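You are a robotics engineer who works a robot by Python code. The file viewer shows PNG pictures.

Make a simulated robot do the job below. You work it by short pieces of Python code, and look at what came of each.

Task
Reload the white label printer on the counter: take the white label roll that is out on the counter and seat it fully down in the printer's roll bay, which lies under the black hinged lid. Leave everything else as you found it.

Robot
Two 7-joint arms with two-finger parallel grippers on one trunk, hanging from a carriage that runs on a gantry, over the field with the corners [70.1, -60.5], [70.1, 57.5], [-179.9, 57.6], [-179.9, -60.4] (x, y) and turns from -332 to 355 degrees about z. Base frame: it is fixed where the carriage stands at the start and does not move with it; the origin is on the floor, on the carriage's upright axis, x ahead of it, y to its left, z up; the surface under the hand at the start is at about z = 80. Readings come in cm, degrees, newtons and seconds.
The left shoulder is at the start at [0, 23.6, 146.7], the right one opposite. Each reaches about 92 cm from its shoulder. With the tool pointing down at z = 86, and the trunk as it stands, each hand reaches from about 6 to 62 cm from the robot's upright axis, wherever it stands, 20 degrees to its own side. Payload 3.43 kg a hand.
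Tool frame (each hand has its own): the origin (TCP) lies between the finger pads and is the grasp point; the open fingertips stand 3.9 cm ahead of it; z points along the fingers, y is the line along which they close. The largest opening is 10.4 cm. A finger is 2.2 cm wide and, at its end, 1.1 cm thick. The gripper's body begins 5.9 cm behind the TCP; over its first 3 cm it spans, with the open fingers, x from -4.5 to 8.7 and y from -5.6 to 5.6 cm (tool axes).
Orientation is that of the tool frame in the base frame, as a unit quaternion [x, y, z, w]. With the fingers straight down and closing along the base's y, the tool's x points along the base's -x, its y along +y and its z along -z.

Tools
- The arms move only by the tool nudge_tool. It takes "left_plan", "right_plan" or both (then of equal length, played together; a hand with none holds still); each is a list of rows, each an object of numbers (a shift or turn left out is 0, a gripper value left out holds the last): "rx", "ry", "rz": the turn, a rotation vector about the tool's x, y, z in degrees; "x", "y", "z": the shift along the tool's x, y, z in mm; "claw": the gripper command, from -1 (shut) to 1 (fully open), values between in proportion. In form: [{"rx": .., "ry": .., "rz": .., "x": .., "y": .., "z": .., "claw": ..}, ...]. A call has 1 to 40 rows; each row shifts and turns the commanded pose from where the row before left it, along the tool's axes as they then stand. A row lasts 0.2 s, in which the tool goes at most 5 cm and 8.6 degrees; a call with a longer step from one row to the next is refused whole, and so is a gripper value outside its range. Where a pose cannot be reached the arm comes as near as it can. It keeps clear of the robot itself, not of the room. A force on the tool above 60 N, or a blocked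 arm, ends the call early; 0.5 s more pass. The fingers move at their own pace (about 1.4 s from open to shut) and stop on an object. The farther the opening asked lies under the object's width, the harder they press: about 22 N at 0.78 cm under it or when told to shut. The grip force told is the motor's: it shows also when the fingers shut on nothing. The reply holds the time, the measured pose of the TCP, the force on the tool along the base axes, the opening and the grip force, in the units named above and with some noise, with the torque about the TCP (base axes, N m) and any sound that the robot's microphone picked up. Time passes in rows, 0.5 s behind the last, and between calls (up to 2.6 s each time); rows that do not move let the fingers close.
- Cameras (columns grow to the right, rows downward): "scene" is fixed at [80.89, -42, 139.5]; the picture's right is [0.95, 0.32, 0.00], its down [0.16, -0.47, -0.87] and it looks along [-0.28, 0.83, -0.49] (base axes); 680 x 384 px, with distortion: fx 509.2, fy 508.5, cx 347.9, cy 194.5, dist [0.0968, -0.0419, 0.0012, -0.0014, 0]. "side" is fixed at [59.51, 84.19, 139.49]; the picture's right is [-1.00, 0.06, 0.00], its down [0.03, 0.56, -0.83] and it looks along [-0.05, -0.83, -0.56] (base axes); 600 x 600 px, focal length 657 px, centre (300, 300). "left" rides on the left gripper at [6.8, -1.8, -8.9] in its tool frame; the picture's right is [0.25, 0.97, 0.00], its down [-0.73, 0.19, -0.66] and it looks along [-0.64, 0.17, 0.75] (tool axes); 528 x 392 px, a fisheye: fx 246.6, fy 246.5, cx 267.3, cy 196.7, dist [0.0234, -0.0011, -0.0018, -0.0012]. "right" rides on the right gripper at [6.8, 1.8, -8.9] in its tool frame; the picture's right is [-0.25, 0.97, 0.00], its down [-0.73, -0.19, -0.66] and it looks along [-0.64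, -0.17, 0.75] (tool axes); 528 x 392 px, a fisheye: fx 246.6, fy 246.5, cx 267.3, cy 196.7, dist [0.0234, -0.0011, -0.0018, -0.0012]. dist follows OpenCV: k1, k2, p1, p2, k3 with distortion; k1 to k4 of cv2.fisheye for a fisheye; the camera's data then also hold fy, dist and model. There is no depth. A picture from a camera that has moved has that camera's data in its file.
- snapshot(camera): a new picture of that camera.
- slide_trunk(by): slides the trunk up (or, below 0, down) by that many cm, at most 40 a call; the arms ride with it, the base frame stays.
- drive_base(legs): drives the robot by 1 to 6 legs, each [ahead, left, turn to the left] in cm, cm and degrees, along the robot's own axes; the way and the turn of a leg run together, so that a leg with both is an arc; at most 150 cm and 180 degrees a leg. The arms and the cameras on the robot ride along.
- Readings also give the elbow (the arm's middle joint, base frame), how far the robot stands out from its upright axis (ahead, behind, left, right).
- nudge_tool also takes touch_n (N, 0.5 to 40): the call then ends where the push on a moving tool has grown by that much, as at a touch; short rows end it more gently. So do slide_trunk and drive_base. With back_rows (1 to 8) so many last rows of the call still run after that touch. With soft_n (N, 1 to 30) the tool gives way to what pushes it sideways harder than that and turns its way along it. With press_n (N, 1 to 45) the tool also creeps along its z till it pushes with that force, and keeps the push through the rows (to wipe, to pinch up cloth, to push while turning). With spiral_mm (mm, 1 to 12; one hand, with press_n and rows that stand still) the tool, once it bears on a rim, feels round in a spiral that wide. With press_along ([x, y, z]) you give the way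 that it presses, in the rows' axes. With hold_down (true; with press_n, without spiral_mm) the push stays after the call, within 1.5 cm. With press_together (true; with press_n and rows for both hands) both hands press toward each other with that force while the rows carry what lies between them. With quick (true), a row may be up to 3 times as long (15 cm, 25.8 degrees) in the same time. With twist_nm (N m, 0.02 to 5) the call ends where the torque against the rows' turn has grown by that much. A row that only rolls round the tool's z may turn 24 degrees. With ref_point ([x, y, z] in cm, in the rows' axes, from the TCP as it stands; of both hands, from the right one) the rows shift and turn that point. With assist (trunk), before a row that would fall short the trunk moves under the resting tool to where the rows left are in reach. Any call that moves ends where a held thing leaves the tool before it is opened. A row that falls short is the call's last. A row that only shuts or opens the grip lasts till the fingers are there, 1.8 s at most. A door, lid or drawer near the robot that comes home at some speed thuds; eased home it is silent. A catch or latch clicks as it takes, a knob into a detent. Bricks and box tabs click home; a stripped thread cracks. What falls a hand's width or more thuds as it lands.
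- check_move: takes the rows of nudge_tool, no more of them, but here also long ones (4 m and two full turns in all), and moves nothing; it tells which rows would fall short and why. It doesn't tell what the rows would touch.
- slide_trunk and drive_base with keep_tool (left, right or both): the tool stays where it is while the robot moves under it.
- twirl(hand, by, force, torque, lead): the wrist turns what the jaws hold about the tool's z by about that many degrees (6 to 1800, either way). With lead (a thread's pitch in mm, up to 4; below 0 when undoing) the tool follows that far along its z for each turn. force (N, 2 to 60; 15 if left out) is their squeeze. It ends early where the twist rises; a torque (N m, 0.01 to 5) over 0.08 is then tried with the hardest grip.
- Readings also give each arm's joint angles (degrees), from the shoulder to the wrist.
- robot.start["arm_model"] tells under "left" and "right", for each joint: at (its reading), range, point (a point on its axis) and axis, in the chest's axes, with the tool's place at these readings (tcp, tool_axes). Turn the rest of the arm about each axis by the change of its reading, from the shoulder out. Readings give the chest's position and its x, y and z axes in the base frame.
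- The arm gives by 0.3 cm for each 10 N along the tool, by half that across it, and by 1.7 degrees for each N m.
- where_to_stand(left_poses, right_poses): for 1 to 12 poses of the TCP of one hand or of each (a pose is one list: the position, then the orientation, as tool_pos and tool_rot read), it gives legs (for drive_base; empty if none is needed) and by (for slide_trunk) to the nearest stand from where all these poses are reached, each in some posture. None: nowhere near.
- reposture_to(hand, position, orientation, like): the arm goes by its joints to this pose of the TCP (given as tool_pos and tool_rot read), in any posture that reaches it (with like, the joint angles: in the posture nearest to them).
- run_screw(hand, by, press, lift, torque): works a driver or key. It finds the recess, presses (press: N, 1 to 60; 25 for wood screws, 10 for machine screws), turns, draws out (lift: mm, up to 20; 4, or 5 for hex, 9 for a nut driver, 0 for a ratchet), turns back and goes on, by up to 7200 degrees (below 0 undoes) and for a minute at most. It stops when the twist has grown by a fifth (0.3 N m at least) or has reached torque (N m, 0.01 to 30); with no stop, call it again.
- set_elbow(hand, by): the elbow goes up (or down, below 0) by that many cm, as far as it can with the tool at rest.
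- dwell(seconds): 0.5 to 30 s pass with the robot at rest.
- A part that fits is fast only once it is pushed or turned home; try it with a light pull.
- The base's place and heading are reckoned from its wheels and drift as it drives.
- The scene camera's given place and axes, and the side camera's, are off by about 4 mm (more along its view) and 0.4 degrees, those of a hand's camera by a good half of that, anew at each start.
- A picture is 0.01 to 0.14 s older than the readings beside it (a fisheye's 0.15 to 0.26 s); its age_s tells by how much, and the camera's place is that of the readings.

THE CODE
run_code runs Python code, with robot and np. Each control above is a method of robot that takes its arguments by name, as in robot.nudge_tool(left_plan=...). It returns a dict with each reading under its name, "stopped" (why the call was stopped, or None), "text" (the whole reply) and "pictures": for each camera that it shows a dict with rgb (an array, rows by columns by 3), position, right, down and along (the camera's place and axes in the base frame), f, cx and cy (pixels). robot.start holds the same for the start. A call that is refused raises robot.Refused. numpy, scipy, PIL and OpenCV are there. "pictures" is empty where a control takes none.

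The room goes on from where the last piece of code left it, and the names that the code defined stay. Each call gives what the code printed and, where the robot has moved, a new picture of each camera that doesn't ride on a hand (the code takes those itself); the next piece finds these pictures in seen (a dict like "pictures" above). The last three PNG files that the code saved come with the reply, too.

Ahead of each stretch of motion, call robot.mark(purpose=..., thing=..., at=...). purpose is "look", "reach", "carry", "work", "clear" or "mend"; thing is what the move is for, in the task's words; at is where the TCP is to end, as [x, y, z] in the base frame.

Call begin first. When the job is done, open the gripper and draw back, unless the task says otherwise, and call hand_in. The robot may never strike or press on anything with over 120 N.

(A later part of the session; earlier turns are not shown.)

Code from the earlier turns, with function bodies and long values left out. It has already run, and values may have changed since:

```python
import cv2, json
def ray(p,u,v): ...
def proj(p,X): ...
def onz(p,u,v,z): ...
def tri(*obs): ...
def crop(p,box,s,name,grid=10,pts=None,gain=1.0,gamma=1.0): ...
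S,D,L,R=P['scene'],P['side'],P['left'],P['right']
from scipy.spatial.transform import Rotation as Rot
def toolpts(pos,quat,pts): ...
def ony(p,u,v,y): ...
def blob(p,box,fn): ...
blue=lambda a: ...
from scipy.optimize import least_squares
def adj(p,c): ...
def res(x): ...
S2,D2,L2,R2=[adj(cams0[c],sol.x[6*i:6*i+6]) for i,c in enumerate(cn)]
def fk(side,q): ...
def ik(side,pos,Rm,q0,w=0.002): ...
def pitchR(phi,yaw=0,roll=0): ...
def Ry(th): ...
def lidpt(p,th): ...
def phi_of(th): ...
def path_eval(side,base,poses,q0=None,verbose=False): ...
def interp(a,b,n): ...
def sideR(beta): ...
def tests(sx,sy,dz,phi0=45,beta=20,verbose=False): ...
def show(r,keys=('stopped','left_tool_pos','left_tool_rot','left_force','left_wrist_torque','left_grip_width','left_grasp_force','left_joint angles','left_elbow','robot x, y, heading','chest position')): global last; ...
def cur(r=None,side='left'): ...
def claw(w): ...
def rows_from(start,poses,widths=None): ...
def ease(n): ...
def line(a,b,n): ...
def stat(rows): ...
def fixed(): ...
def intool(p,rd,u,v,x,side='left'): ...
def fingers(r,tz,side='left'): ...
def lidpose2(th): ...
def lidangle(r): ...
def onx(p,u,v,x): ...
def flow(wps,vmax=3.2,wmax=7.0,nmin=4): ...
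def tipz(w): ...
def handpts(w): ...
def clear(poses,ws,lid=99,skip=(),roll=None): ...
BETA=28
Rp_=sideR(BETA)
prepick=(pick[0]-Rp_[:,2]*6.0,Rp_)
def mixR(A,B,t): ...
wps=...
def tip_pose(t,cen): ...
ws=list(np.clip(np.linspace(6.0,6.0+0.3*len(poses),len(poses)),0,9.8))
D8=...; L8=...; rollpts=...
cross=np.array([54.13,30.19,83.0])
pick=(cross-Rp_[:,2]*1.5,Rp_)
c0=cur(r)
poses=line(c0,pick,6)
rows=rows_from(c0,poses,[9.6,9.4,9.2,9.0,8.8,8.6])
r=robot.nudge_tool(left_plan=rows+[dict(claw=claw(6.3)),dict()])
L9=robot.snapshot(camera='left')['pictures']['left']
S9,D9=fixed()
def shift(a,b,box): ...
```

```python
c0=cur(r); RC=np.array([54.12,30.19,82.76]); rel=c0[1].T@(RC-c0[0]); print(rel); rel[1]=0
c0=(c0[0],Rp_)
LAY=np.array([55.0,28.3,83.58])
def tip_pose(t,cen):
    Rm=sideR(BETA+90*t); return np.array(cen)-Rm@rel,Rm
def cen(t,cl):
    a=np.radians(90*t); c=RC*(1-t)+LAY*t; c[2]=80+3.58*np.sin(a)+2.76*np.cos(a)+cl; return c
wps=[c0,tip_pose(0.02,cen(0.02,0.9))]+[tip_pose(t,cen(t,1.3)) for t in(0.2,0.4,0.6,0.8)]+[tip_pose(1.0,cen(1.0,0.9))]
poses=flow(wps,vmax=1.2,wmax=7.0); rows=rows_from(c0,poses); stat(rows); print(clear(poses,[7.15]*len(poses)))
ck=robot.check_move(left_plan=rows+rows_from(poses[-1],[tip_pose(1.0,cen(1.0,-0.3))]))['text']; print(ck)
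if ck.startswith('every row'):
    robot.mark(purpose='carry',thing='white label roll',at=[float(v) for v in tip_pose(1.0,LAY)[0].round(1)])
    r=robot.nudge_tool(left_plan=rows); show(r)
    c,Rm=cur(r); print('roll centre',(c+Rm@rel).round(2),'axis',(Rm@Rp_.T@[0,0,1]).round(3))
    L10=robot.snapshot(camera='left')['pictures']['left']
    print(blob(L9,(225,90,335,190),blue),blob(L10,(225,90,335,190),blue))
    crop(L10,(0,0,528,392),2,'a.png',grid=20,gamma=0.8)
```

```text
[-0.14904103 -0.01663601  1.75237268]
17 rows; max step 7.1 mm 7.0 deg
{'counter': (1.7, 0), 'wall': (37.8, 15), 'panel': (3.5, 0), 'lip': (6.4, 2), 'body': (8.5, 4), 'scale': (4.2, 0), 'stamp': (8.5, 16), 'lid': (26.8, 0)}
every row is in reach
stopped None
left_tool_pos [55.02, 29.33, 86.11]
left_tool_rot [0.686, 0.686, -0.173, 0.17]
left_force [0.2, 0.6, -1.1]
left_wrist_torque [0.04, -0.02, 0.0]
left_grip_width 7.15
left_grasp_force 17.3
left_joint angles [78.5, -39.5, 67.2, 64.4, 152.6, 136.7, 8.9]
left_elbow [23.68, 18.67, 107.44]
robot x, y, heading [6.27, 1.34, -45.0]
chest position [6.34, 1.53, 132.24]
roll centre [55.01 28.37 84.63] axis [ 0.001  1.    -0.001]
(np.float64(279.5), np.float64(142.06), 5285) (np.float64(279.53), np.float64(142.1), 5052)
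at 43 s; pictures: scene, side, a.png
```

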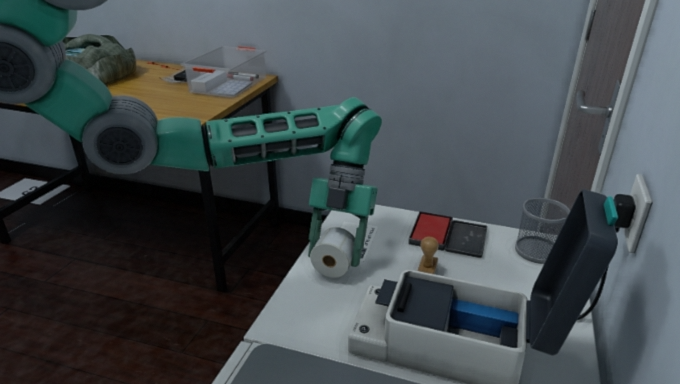

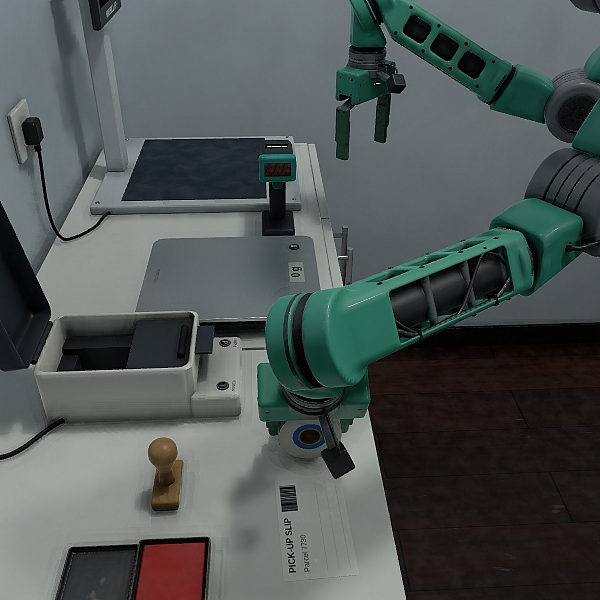

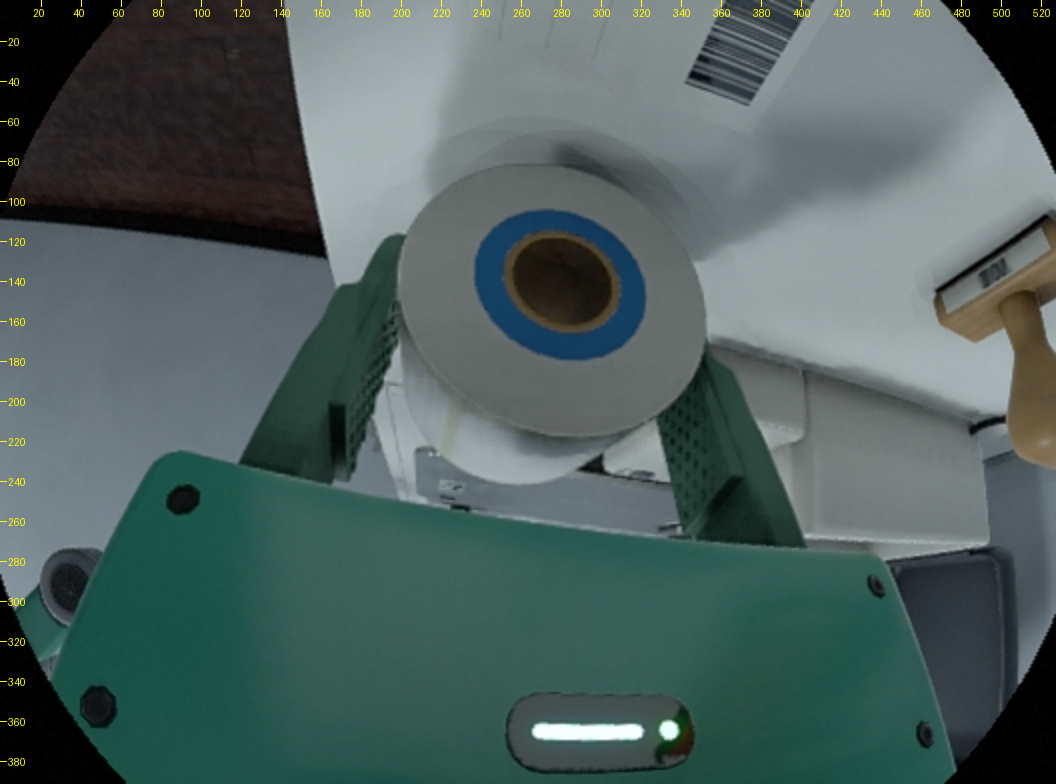

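```python
c0=cur(r)
dz=np.cumsum([0.2,0.2,0.2,0.15,0.12,0.1,0.1,0.1,0.1,0.1])
rows=rows_from(c0,[(c0[0]-[0,0,d],c0[1]) for d in dz])
r=robot.nudge_tool(left_plan=rows,touch_n=1.5); show(r)
c,Rm=cur(r); RL=c+Rm@rel; print('roll centre',RL.round(2))
if RL[2]<83.8:
    r=robot.nudge_tool(left_plan=[dict(claw=claw(7.5)),dict(claw=claw(8.6))]); show(r,('stopped','left_tool_pos','left_force','left_grip_width','clock'))
    L11=robot.snapshot(camera='left')['pictures']['left']; S11,D11=fixed()
    print(blob(L10,(200,80,360,200),blue),blob(L11,(200,80,360,200),blue))
    crop(L11,(0,0,528,392),2,'a.png',grid=20,gamma=0.8)
```

```text
stopped stopped in row 9 (left hand): the force on the tool changed by as much as was asked; the commanded pose now lies on the row's line, as far along as the tool got
left_tool_pos [55.07, 29.39, 84.8]
left_tool_rot [0.686, 0.686, -0.173, 0.17]
left_force [0.7, -1.2, -1.6]
left_wrist_torque [0.02, -0.01, 0.0]
left_grip_width 7.15
left_grasp_force 17.6
left_joint angles [78.4, -38.5, 65.5, 64.0, 153.9, 134.6, 10.0]
left_elbow [23.4, 18.54, 106.81]
robot x, y, heading [6.27, 1.34, -45.0]
chest position [6.35, 1.54, 132.24]
roll centre [55.06 28.43 83.32]
stopped None
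left_tool_pos [55.1, 29.4, 84.82]
left_force [-0.9, 0.1, 0.2]
left_grip_width 8.54
clock 46.6
(np.float64(279.53), np.float64(142.1), 5052) (np.float64(281.51), np.float64(141.47), 4977)
at 47 s; pictures: scene, side, a.png
```

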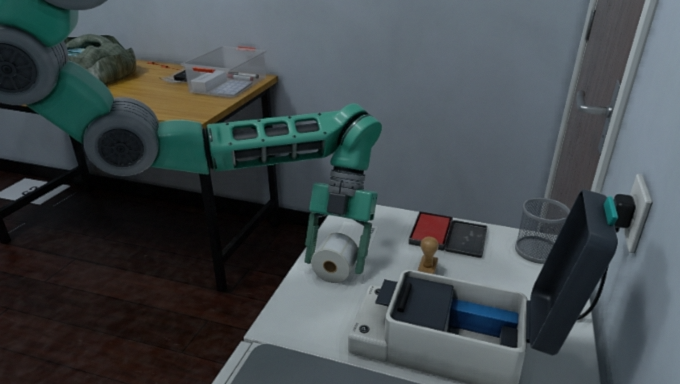

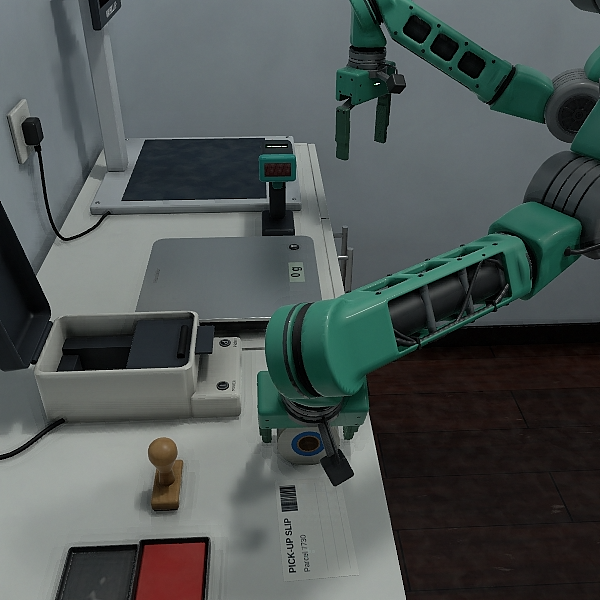

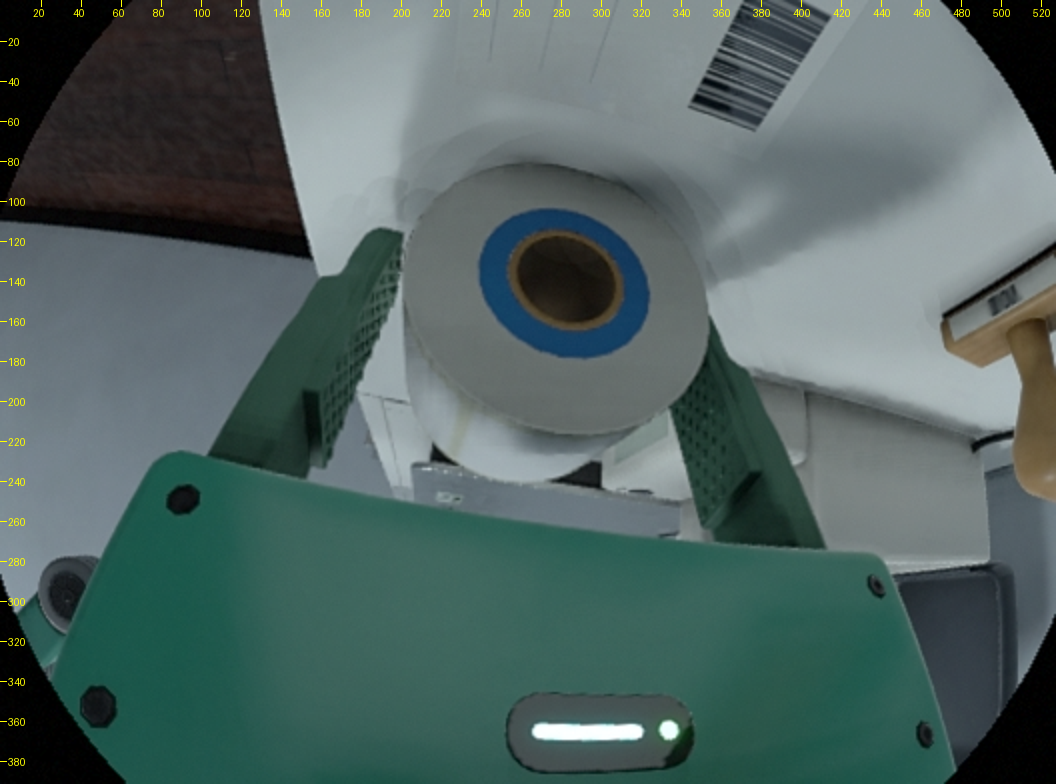

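```python
q=robot.snapshot(camera='left'); L12=q['pictures']['left']; S12,D12=fixed()
print(q.get('clock'),blob(L11,(200,80,360,200),blue),blob(L12,(200,80,360,200),blue))
def ringfit(p,box,normal,rad,c0):
    a=p['rgb'][box[1]:box[3],box[0]:box[2]].astype(float)
    m=blue(a).astype(np.uint8)
    cs,_=cv2.findContours(m,cv2.RETR_EXTERNAL,cv2.CHAIN_APPROX_NONE); c=max(cs,key=cv2.contourArea)[:,0].astype(float)
    cc=c.mean(0); c=c+0.45*(c-cc)/np.linalg.norm(c-cc,axis=1)[:,None]+box[:2]
    rays=np.array([ray(p,u,v)[1] for u,v in c]); o=np.array(p['position']); n=np.array(normal,float)
    def f(C):
        X=o+rays*(((C-o)@n)/(rays@n))[:,None]; return np.linalg.norm(X-C,axis=1)-rad
    s=least_squares(f,c0); return s.x.round(2),round(float(np.std(s.fun)),3)
for rad in (1.98,2.0,2.03):
    print(rad,'side0',ringfit(D2,(290,405,340,445),[0,0,1],rad,[54,30,85.5]),'L8',ringfit(L8,(230,55,320,125),[0,0,1],rad,[54,30,85.5]),'L9',ringfit(L9,(225,90,335,190),[0,0,1],rad,[54,30,85.5]),'L12',ringfit(L12,(225,90,335,190),[0,1,0],rad,[55,31,83.5]))
def rollwire(c,w=2.76,rad=3.58):
    return np.array([[c[0]+rad*np.cos(a),c[1]+s*w,c[2]+rad*np.sin(a)] for s in(-1,1) for a in np.linspace(0,2*np.pi,16,endpoint=False)]+[[c[0],c[1]+s*w,c[2]] for s in(-1,1)])
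pts=np.vstack([rollwire([55.1,28.35,83.58]),fingers(r,3.6)])
crop(S12,(295,215,385,295),10,'a.png',pts=pts,gamma=0.7)
crop(D12,(250,405,370,485),8,'b.png',pts=pts,gamma=0.6)
```

```text
None (np.float64(281.51), np.float64(141.47), 4977) (np.float64(281.6), np.float64(141.48), 4959)
1.98 side0 (array([54.1 , 30.72, 86.1 ]), 0.038) L8 (array([54.24, 30.22, 85.59]), 0.028) L9 (array([54.21, 30.41, 85.44]), 0.016) L12 (array([55.1 , 30.71, 83.2 ]), 0.015)
2.0 side0 (array([54.05, 30.18, 85.56]), 0.039) L8 (array([54.26, 30.33, 85.49]), 0.028) L9 (array([54.23, 30.47, 85.35]), 0.016) L12 (array([55.12, 30.62, 83.13]), 0.016)
2.03 side0 (array([53.98, 29.37, 84.75]), 0.039) L8 (array([54.29, 30.5 , 85.34]), 0.029) L9 (array([54.26, 30.57, 85.22]), 0.016) L12 (array([55.15, 30.48, 83.03]), 0.016)
at 47 s; pictures: a.png, b.png
```

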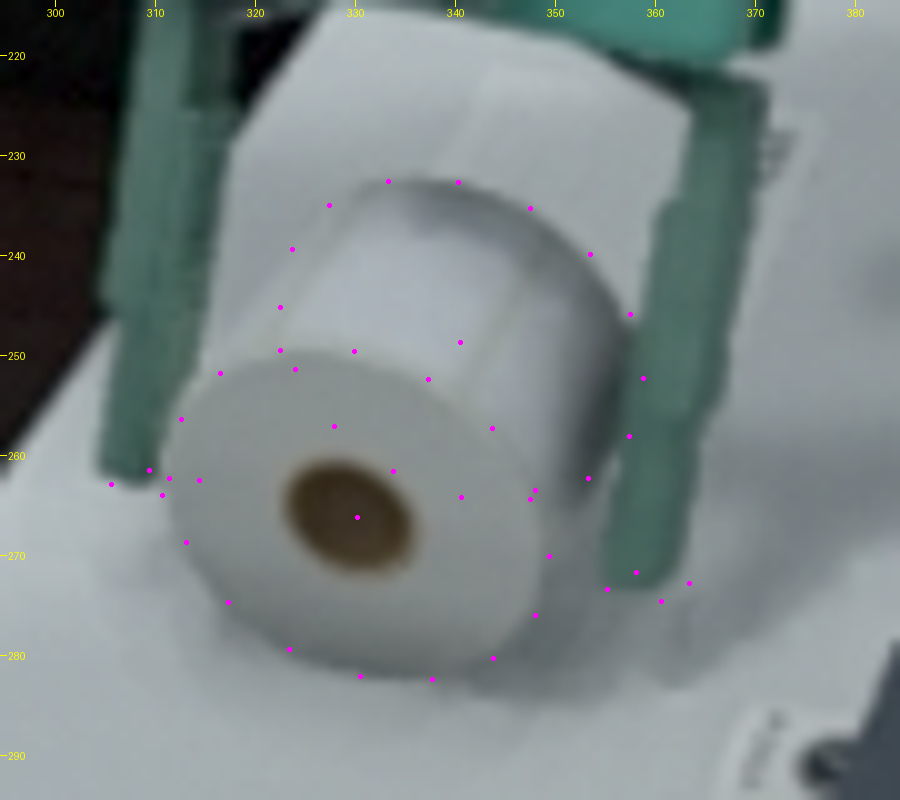

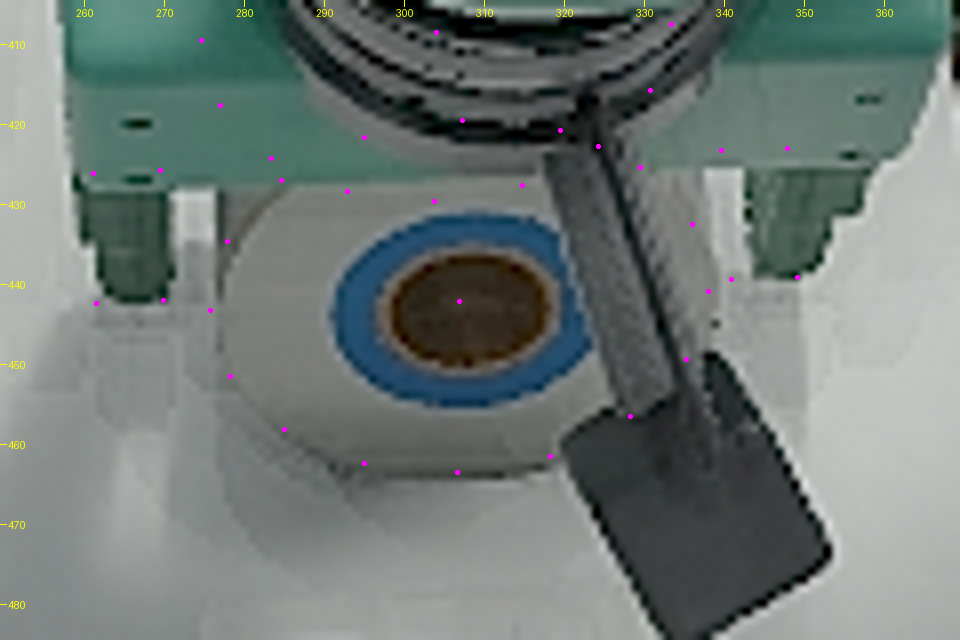

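```python
RL=np.array([55.08,28.42,83.5])
def handdense(w):
    tz=tipz(w); return np.array([[x,sy*w/2,z] for z in np.linspace(tz,-3.3,16) for x in np.linspace(-1.1,1.1,5) for sy in(-1,1)])
def rollclear(poses,ws,c):
    o=[]
    for (p,Rm),w in zip(poses,ws):
        X=p+handdense(w)@Rm.T
        o.append(np.hypot(np.maximum(np.linalg.norm(X[:,[0,2]]-c[[0,2]],axis=1)-3.58,0),np.maximum(abs(X[:,1]-c[1])-2.76,0)).min())
    return np.round(o,2)
def yawtilt(yaw,tilt):
    return Rot.from_euler('x',-tilt,degrees=True).as_matrix()@pitchR(90,yaw)
print(np.abs(yawtilt(-90,28)-sideR(118)).max())
c0=cur(r)
def at(yaw,tilt,h):
    Rm=yawtilt(yaw,tilt); return RL+[0,0,h]-Rm[:,2]*3.0,Rm
regrip=at(0,0,0.8)
wps=[c0,at(-88,15,1.0),at(-66,4,2.6),at(-24,0,2.6),regrip]
poses=flow(wps,vmax=1.2,wmax=7.5); ws=[10.4]*len(poses); ws[-1]=9.0;ws[-2]=9.8
rows=rows_from(c0,poses,ws); stat(rows); print(rollclear(poses,[8.5]*3+ws[3:],RL)); print(clear(poses,ws))
ck=robot.check_move(left_plan=rows)['text']; print(ck)
```

```text
2.220446049250313e-16
18 rows; max step 8.8 mm 7.5 deg
[0.66 0.66 0.65 1.55 1.47 1.32 1.09 0.96 0.9  0.92 1.   1.14 1.48 1.79
 2.04 2.23 2.06 1.74]
{'counter': (1.4, 0), 'wall': (37.5, 4), 'panel': (4.0, 0), 'lip': (9.1, 2), 'body': (7.8, 0), 'scale': (14.0, 15), 'stamp': (6.8, 5), 'lid': (25.6, 3)}
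every row is in reach
at 47 s; pictures: scene, side
```

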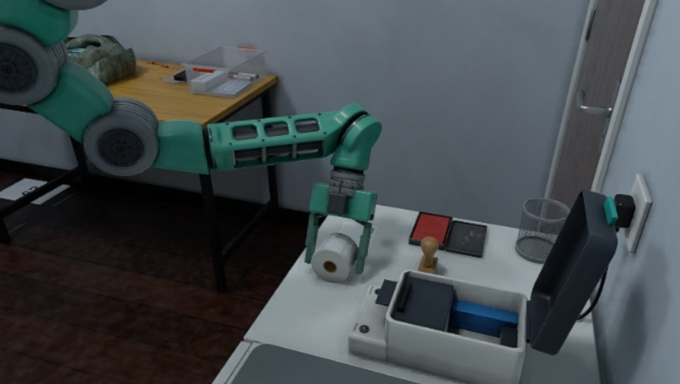

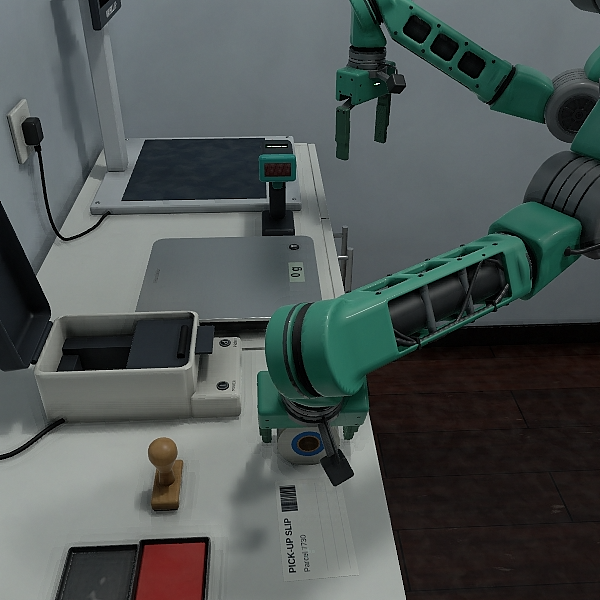

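```python
robot.mark(purpose='reach',thing='white label roll',at=[float(v) for v in regrip[0].round(1)])
r=robot.nudge_tool(left_plan=rows); show(r); print(regrip[0])
L13=robot.snapshot(camera='left')['pictures']['left']; S13,D13=fixed()
pts=np.vstack([rollwire([54.97,28.42,83.55]),fingers(r,tipz(r['left_grip_width']))])
crop(S13,(295,205,385,295),10,'a.png',pts=pts,gamma=0.7)
crop(D13,(250,385,370,485),8,'b.png',pts=pts,gamma=0.6)
crop(L13,(100,0,428,300),3,'c.png',grid=20,pts=np.vstack([rollwire(RL),fingers(r,tipz(r['left_grip_width']))]),gamma=0.8)
```

```text
stopped None
left_tool_pos [55.04, 28.42, 87.47]
left_tool_rot [0.001, 1.0, -0.002, 0.0]
left_force [0.0, 0.2, 0.0]
left_wrist_torque [0.02, 0.02, 0.06]
left_grip_width 8.95
left_grasp_force 0.0
left_joint angles [62.7, -42.7, 53.5, 90.1, 135.9, 125.9, 117.8]
left_elbow [19.38, 17.07, 105.29]
robot x, y, heading [6.27, 1.34, -45.0]
chest position [6.5, 1.44, 132.53]
[55.08 28.42 87.3 ]
at 51 s; pictures: scene, side, a.png, b.png, c.png
```

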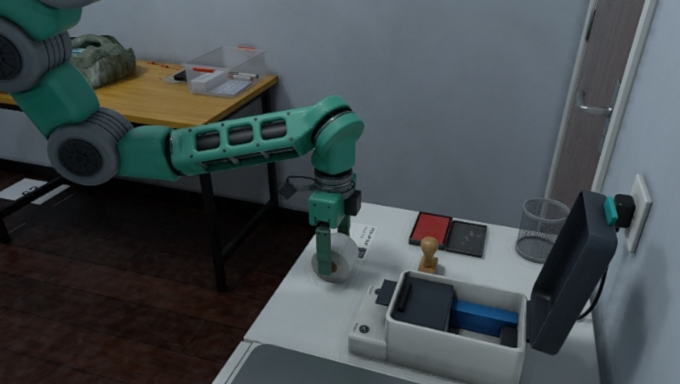

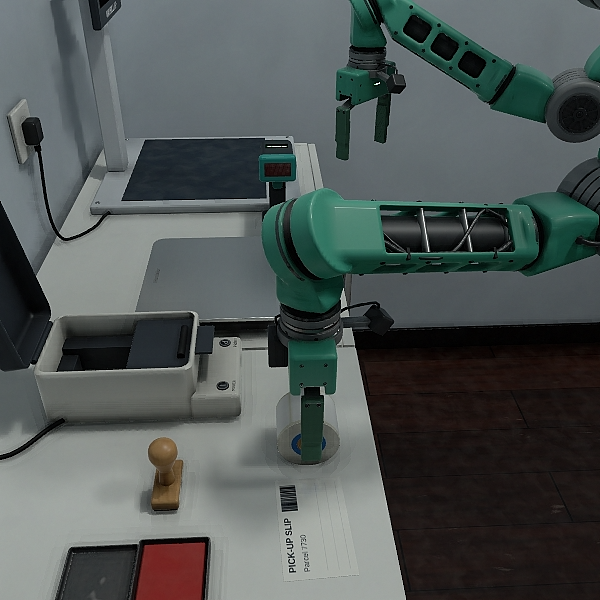

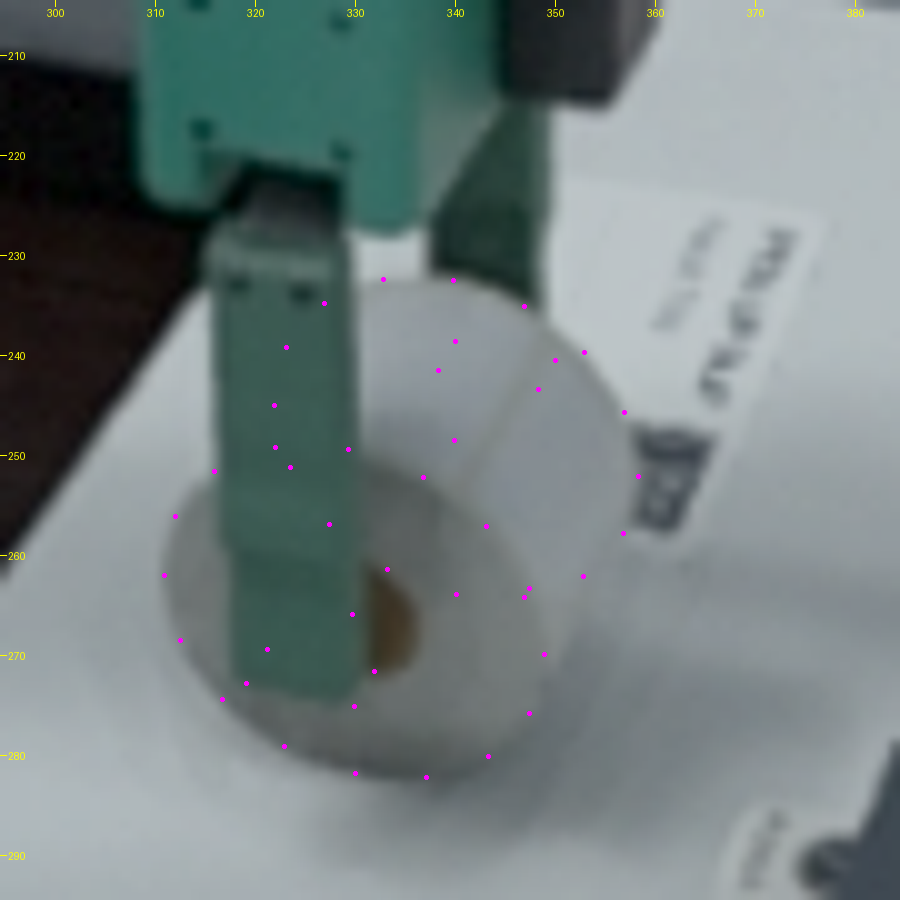

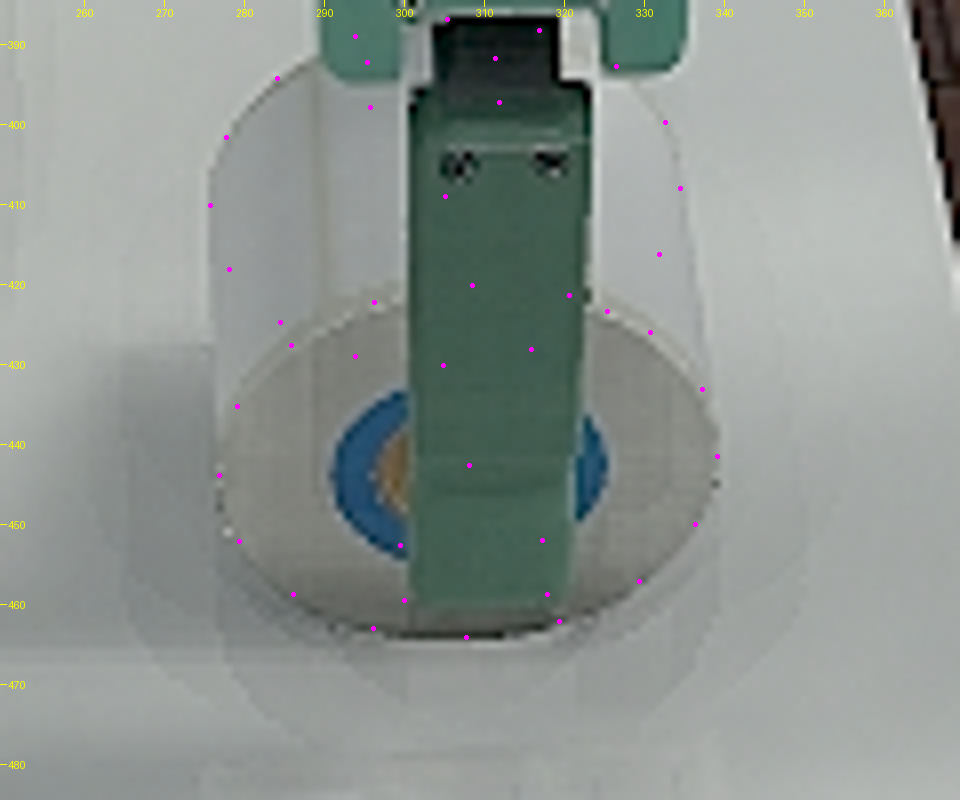

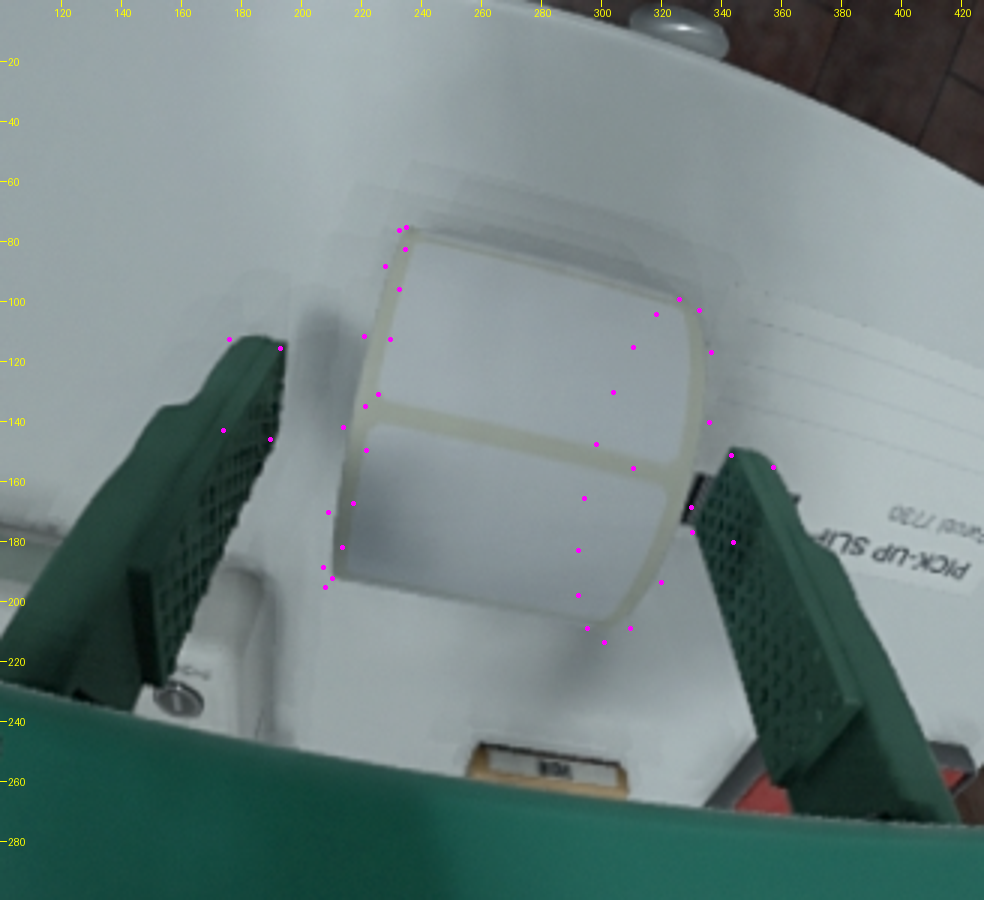

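```python
r=robot.nudge_tool(left_plan=[dict(x=-1.2,z=1.0,claw=claw(7.0)),dict(claw=claw(4.6)),dict()]); show(r,('stopped','left_tool_pos','left_tool_rot','left_force','left_grip_width','left_grasp_force'))
L14=robot.snapshot(camera='left')['pictures']['left']; S14,D14=fixed(); r14=r
if 5.1<r['left_grip_width']<5.9 and r['left_grasp_force']>10:
    c0=(cur(r)[0],pitchR(90)); hang=c0[0][2]-80; print('hang',hang)
    Rv=pitchR(90)
    preins=(np.array([80.85,17.0,89.6+hang]),Rv)
    wps=[c0,(c0[0]+[0.3,-0.2,3.5],Rv),(np.array([60.5,24.5,89.7+hang]),Rv),(np.array([70,19.5,91.6+hang]),Rv),(np.array([78.5,17.2,91.0+hang]),Rv),preins]
    poses=flow(wps,vmax=2.6); rows=rows_from(c0,poses); stat(rows); print(clear(poses,[5.5]*len(poses)))
    for p,_ in poses: print(p.round(1),end=' ')
    ck=robot.check_move(left_plan=rows+[dict(z=90)])['text']; print(ck)
    if ck.startswith('every row'):
        robot.mark(purpose='carry',thing='white label roll',at=[80.85,17.0,round(float(81.3+hang),1)])
        r=robot.nudge_tool(left_plan=rows); show(r)
        L15=robot.snapshot(camera='left')['pictures']['left']; S15,D15=fixed()
        crop(L15,(100,0,428,300),3,'a.png',grid=20,gamma=0.55)
        crop(S15,(420,190,560,370),6,'b.png',gamma=0.6)
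        crop(D15,(20,240,210,390),6,'c.png',gamma=0.55)
```

```text
stopped None
left_tool_pos [55.05, 28.37, 87.22]
left_tool_rot [0.001, 1.0, -0.001, 0.0]
left_force [0.1, -0.7, 0.0]
left_grip_width 5.59
left_grasp_force 21.7
hang 7.219999999999999
17 rows; max step 25.9 mm 0.0 deg
{'counter': (5.4, 0), 'wall': (12.0, 16), 'panel': (7.2, 0), 'lip': (6.9, 7), 'body': (5.6, 16), 'scale': (10.9, 16), 'stamp': (9.1, 7), 'lid': (4.0, 16)}
[55.1 28.3 88.4] [55.2 28.2 90. ] [55.6 28.  91.7] [56.5 27.3 93.4] [57.8 26.3 95. ] [59.4 25.2 96.3] [61.4 24.  97.3] [63.5 22.7 97.9] [65.7 21.4 98.4] [68.  20.3 98.7] [70.3 19.4 98.8] [72.6 18.6 98.8] [74.8 18.  98.6] [76.7 17.5 98.5] [78.5 17.2 98.2] [79.9 17.1 97.6] [80.8 17.  96.8] every row is in reach
stopped None
left_tool_pos [80.87, 16.94, 96.97]
left_tool_rot [0.001, 1.0, -0.002, 0.0]
left_force [0.6, 0.2, -1.7]
left_wrist_torque [0.0, 0.01, 0.03]
left_grip_width 5.59
left_grasp_force 22.0
left_joint angles [43.7, 17.0, 41.4, 47.1, 130.9, 133.6, 131.9]
left_elbow [43.44, 17.77, 112.01]
robot x, y, heading [6.27, 1.34, -45.0]
chest position [6.51, 1.53, 132.73]
at 56 s; pictures: scene, side, a.png, b.png, c.png
```

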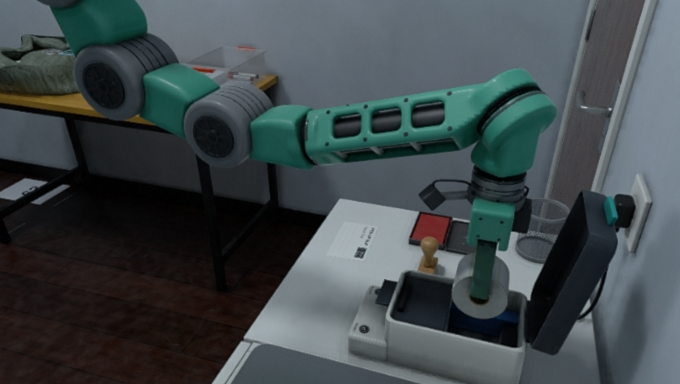

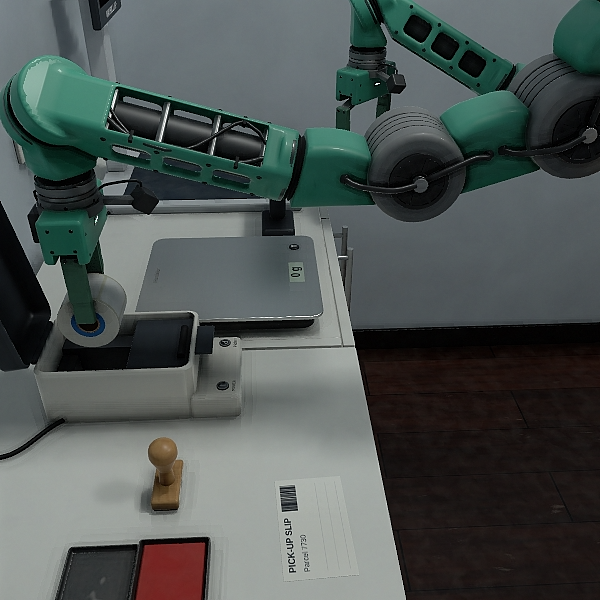

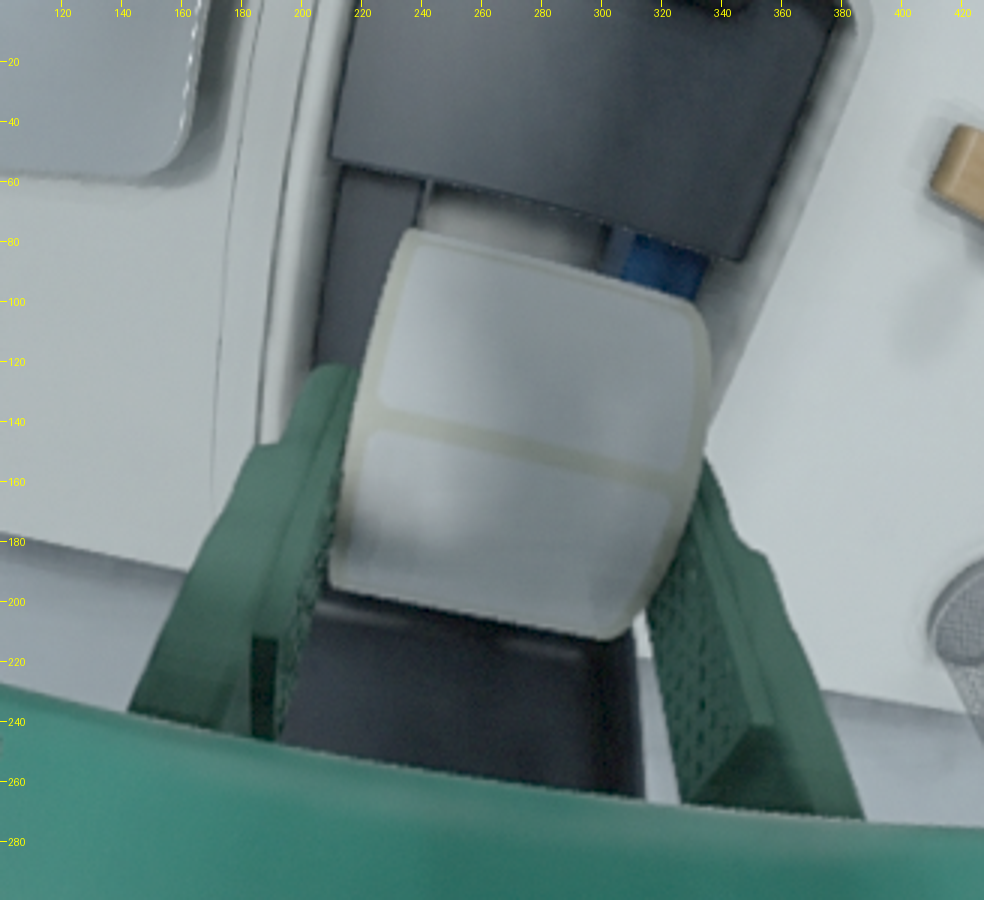

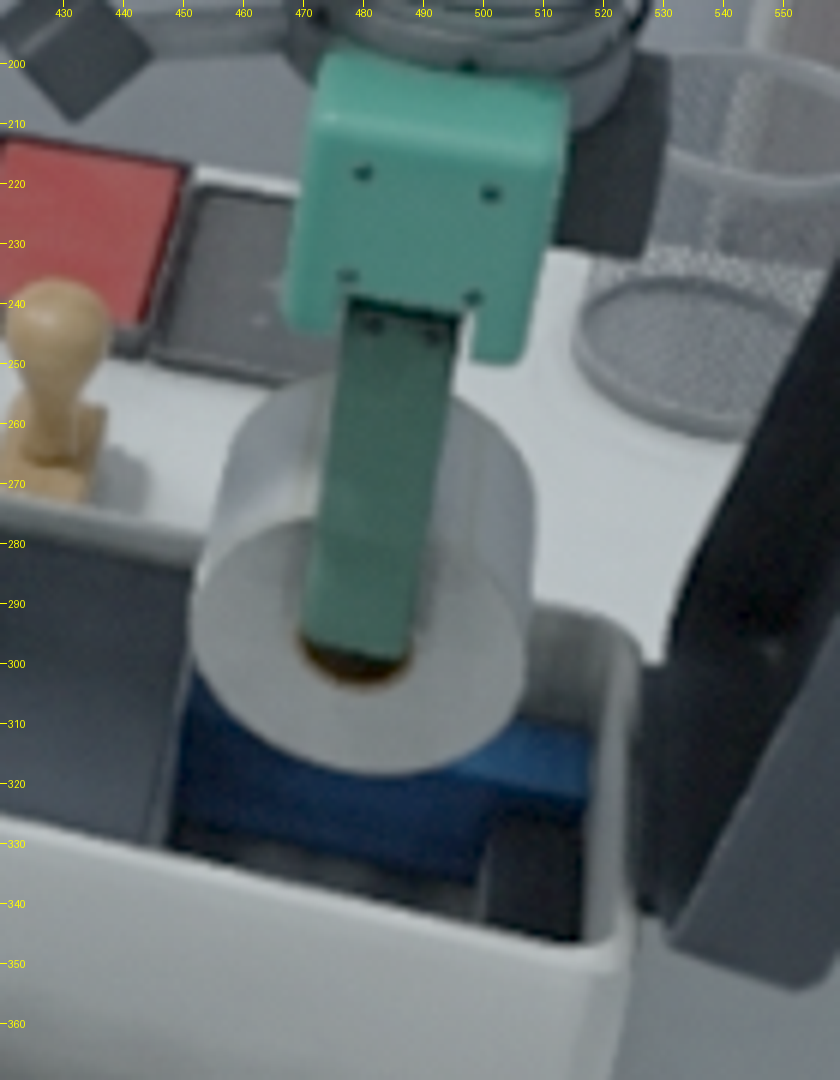

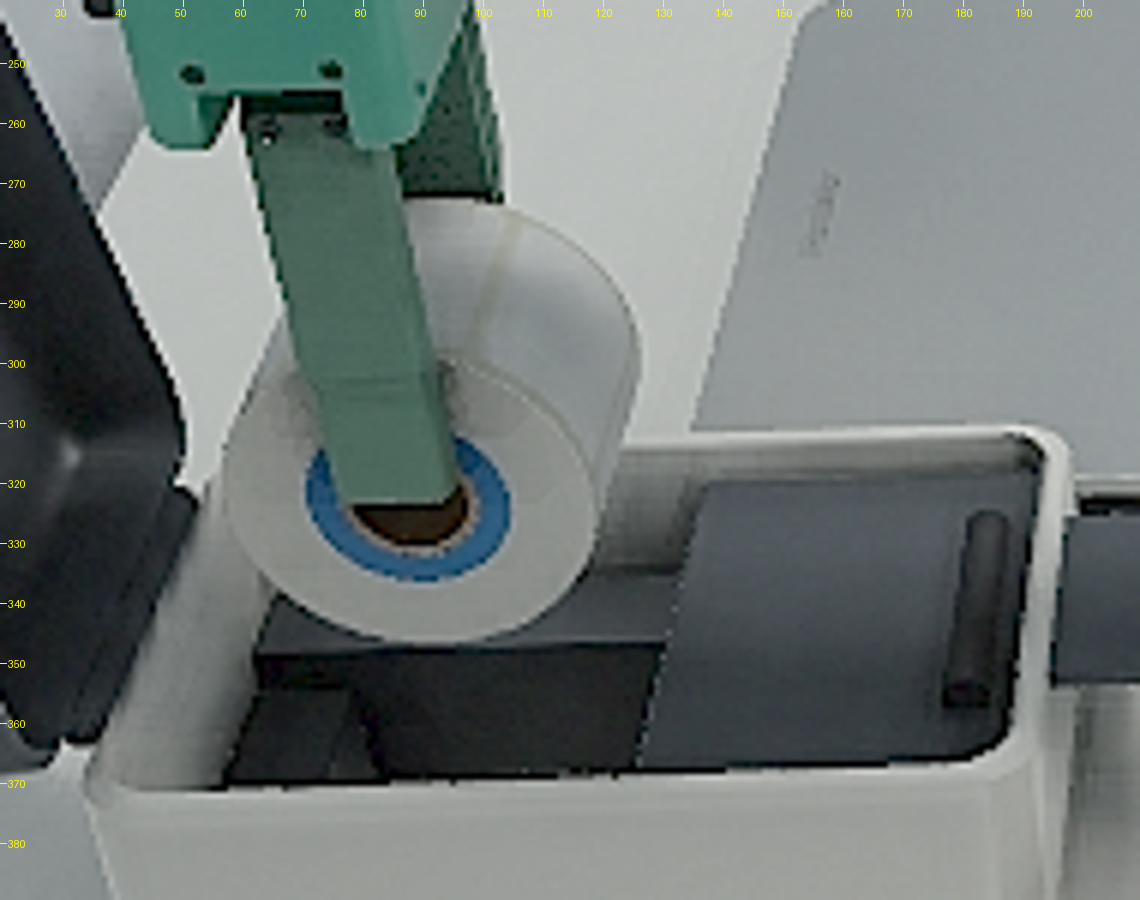

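```python
print('roll faces: side',ony(D15,87.5,323.5,19.75),' scene',ony(S15,478.8,296.3,14.15))
print('roll x extent side',ony(D15,56.5,321,19.75),ony(D15,118.7,326,19.75),'scene',ony(S15,451,291,14.15),ony(S15,507,301,14.15))
# common centre from both views with the known width
o1,d1=ray(D15,87.5,323.5);o2,d2=ray(S15,478.8,296.3)
def f(c): 
    a=c+[0,2.8,0]-o1;b=c-[0,2.8,0]-o2; return np.r_[np.cross(a,d1),np.cross(b,d2)]
s=least_squares(f,[80.8,17,93.]); print('roll centre',s.x.round(2),s.fun.round(2))
print('deck corners hand',onz(L15,210.3,52,87.65),onz(L15,346.7,86.3,87.65))
print('guides hand (z85)',onz(L15,240.8,60,85),onz(L15,237.7,75,85),onz(L15,311,78,85),onz(L15,306,93,85),'outer',onz(L15,213.5,56,85),onz(L15,335.5,85,85))
print('guide feet hand',onz(L15,243.7,60.5,81.3),onz(L15,303,75.5,81.3))
print('roll in hand view',onz(L15,236,75.5,92.0),onz(L15,329,99,92.0))
print('deck fixed',onz(D15,137.5,319.7,87.65),onz(D15,126,367,87.65),'block',ony(D15,78,354.3,14.0),ony(S15,501,325,20.0))
print('guides fixed',onz(D15,100,347.5,85),onz(S15,505,320,85))
crop(L15,(200,40,360,120),7,'a.png',grid=10,gamma=0.5)
```

```text
roll faces: side [80.67 19.75 93.02]  scene [80.73 14.15 93.26]
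roll x extent side [84.21 19.75 93.51] [77.07 19.75 92.52] scene [77.05 14.15 93.15] [84.3  14.15 93.49]
roll centre [80.68 17.09 93.13] [ 0.    0.03 -0.04  0.01 -0.03 -0.04]
deck corners hand [77.30172815 11.83608562 87.65      ] [77.15263129 22.18632302 87.65      ]
guides hand (z85) [77.95385266 13.94237007 85.        ] [79.28376762 13.96865708 85.        ] [77.92296174 19.9559618  85.        ] [79.33934847 19.9800521  85.        ] outer [78.06879449 11.66359208 85.        ] [77.83619331 22.19570576 85.        ]
guide feet hand [78.63806084 13.99236704 81.3       ] [78.60767813 19.94465174 81.3       ]
roll in hand view [77.5693993 14.314652  92.       ] [77.49114319 19.81807221 92.        ]
deck fixed [76.67538892 11.75186239 87.65      ] [76.60616374 21.5704622  87.65      ] block [84.73 14.   83.84] [84.47 20.   83.97]
guides fixed [81.60272703 14.15655556 85.        ] [84.8923213  20.10977369 85.        ]
at 56 s; pictures: a.png
```

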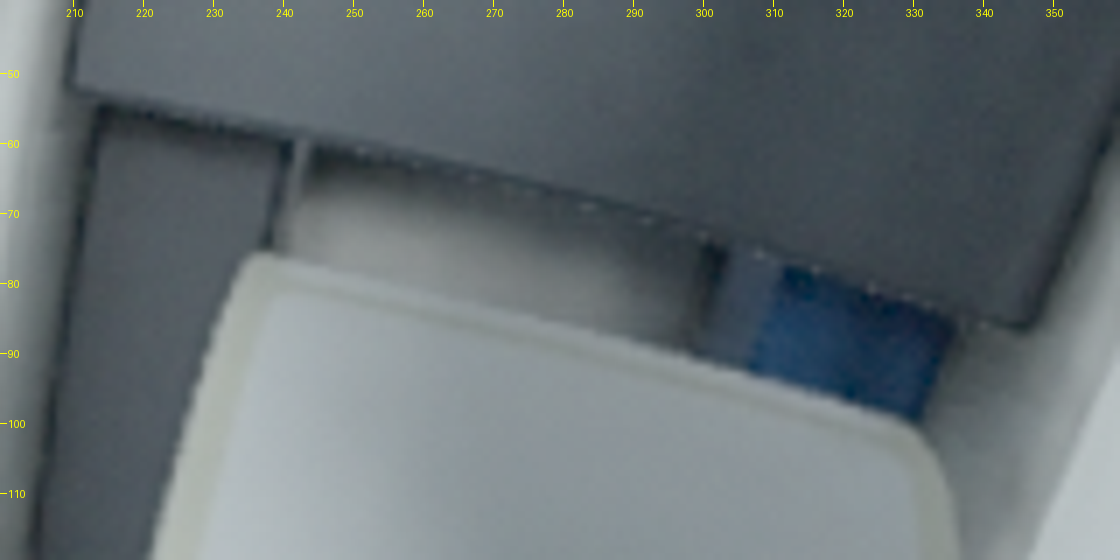

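```python
c0=(cur(r)[0],pitchR(90)); z0=c0[0][2]
dz=np.cumsum([0.35,0.45]+[0.48]*14+[0.3,0.2,0.15,0.12,0.1,0.1,0.1,0.1,0.1])
poses=[(c0[0]+np.array([0.05,-0.07,0])*min(1,d/1.5)-[0,0,d],c0[1]) for d in dz]
rows=rows_from(c0,poses); stat(rows); print(dz[-1])
r=robot.nudge_tool(left_plan=rows,touch_n=3); print(r['text']); last=r
print('went down',z0-r['left_tool_pos'][2])
L16=robot.snapshot(camera='left')['pictures']['left']; S16,D16=fixed()
crop(L16,(100,0,428,300),3,'a.png',grid=20,gamma=0.55)
crop(S16,(420,230,560,370),6,'b.png',gamma=0.6)
crop(D16,(20,270,210,390),6,'c.png',gamma=0.55)
```

```text
25 rows; max step 4.8 mm 0.0 deg
8.790000000000001
clock: 61.5
left_tool_pos: [80.95, 16.95, 88.54]
left_tool_rot: [0.001, 1.0, -0.002, 0.0]
left_force: [-0.2, 0.3, -1.8]
left_wrist_torque: [-0.01, 0.0, -0.01]
left_grip_width: 5.59
left_grasp_force: 21.6
left_joint angles: [43.7, 19.1, 30.3, 46.7, 140.4, 118.2, 141.3]
left_elbow: [43.23, 17.66, 109.62]
right_tool_pos: [41.34, -30.82, 98.47]
right_tool_rot: [0.382, 0.924, 0.0, 0.0]
right_force: [0.1, 0.4, -1.0]
right_wrist_torque: [-0.01, 0.04, 0.0]
right_grip_width: 10.4
right_grasp_force: 0.0
right_joint angles: [-28.0, 34.3, -11.9, 95.1, 107.5, 162.1, 135.5]
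right_elbow: [7.88, -20.68, 105.73]
left joints allow a turn about the tool's z of: [320.0, -30.0]
trunk travel left (down, up): [-34.0, 30.0]
robot x, y, heading: [6.27, 1.34, -45.0]
stands out: [53.9, 10.0, 69.3, 33.2]
chest position: [6.5, 1.53, 132.72]
chest axes: [[0.7088, -0.7054, -0.0001], [0.7054, 0.7088, -0.0001], [0.0001, 0.0, 1.0]]
stopped in row 25 (left hand): the force on the tool changed by as much as was asked; the commanded pose now lies on the row's line, as far along as the tool got
went down 8.429999999999993
at 61 s; pictures: scene, side, a.png, b.png, c.png
```

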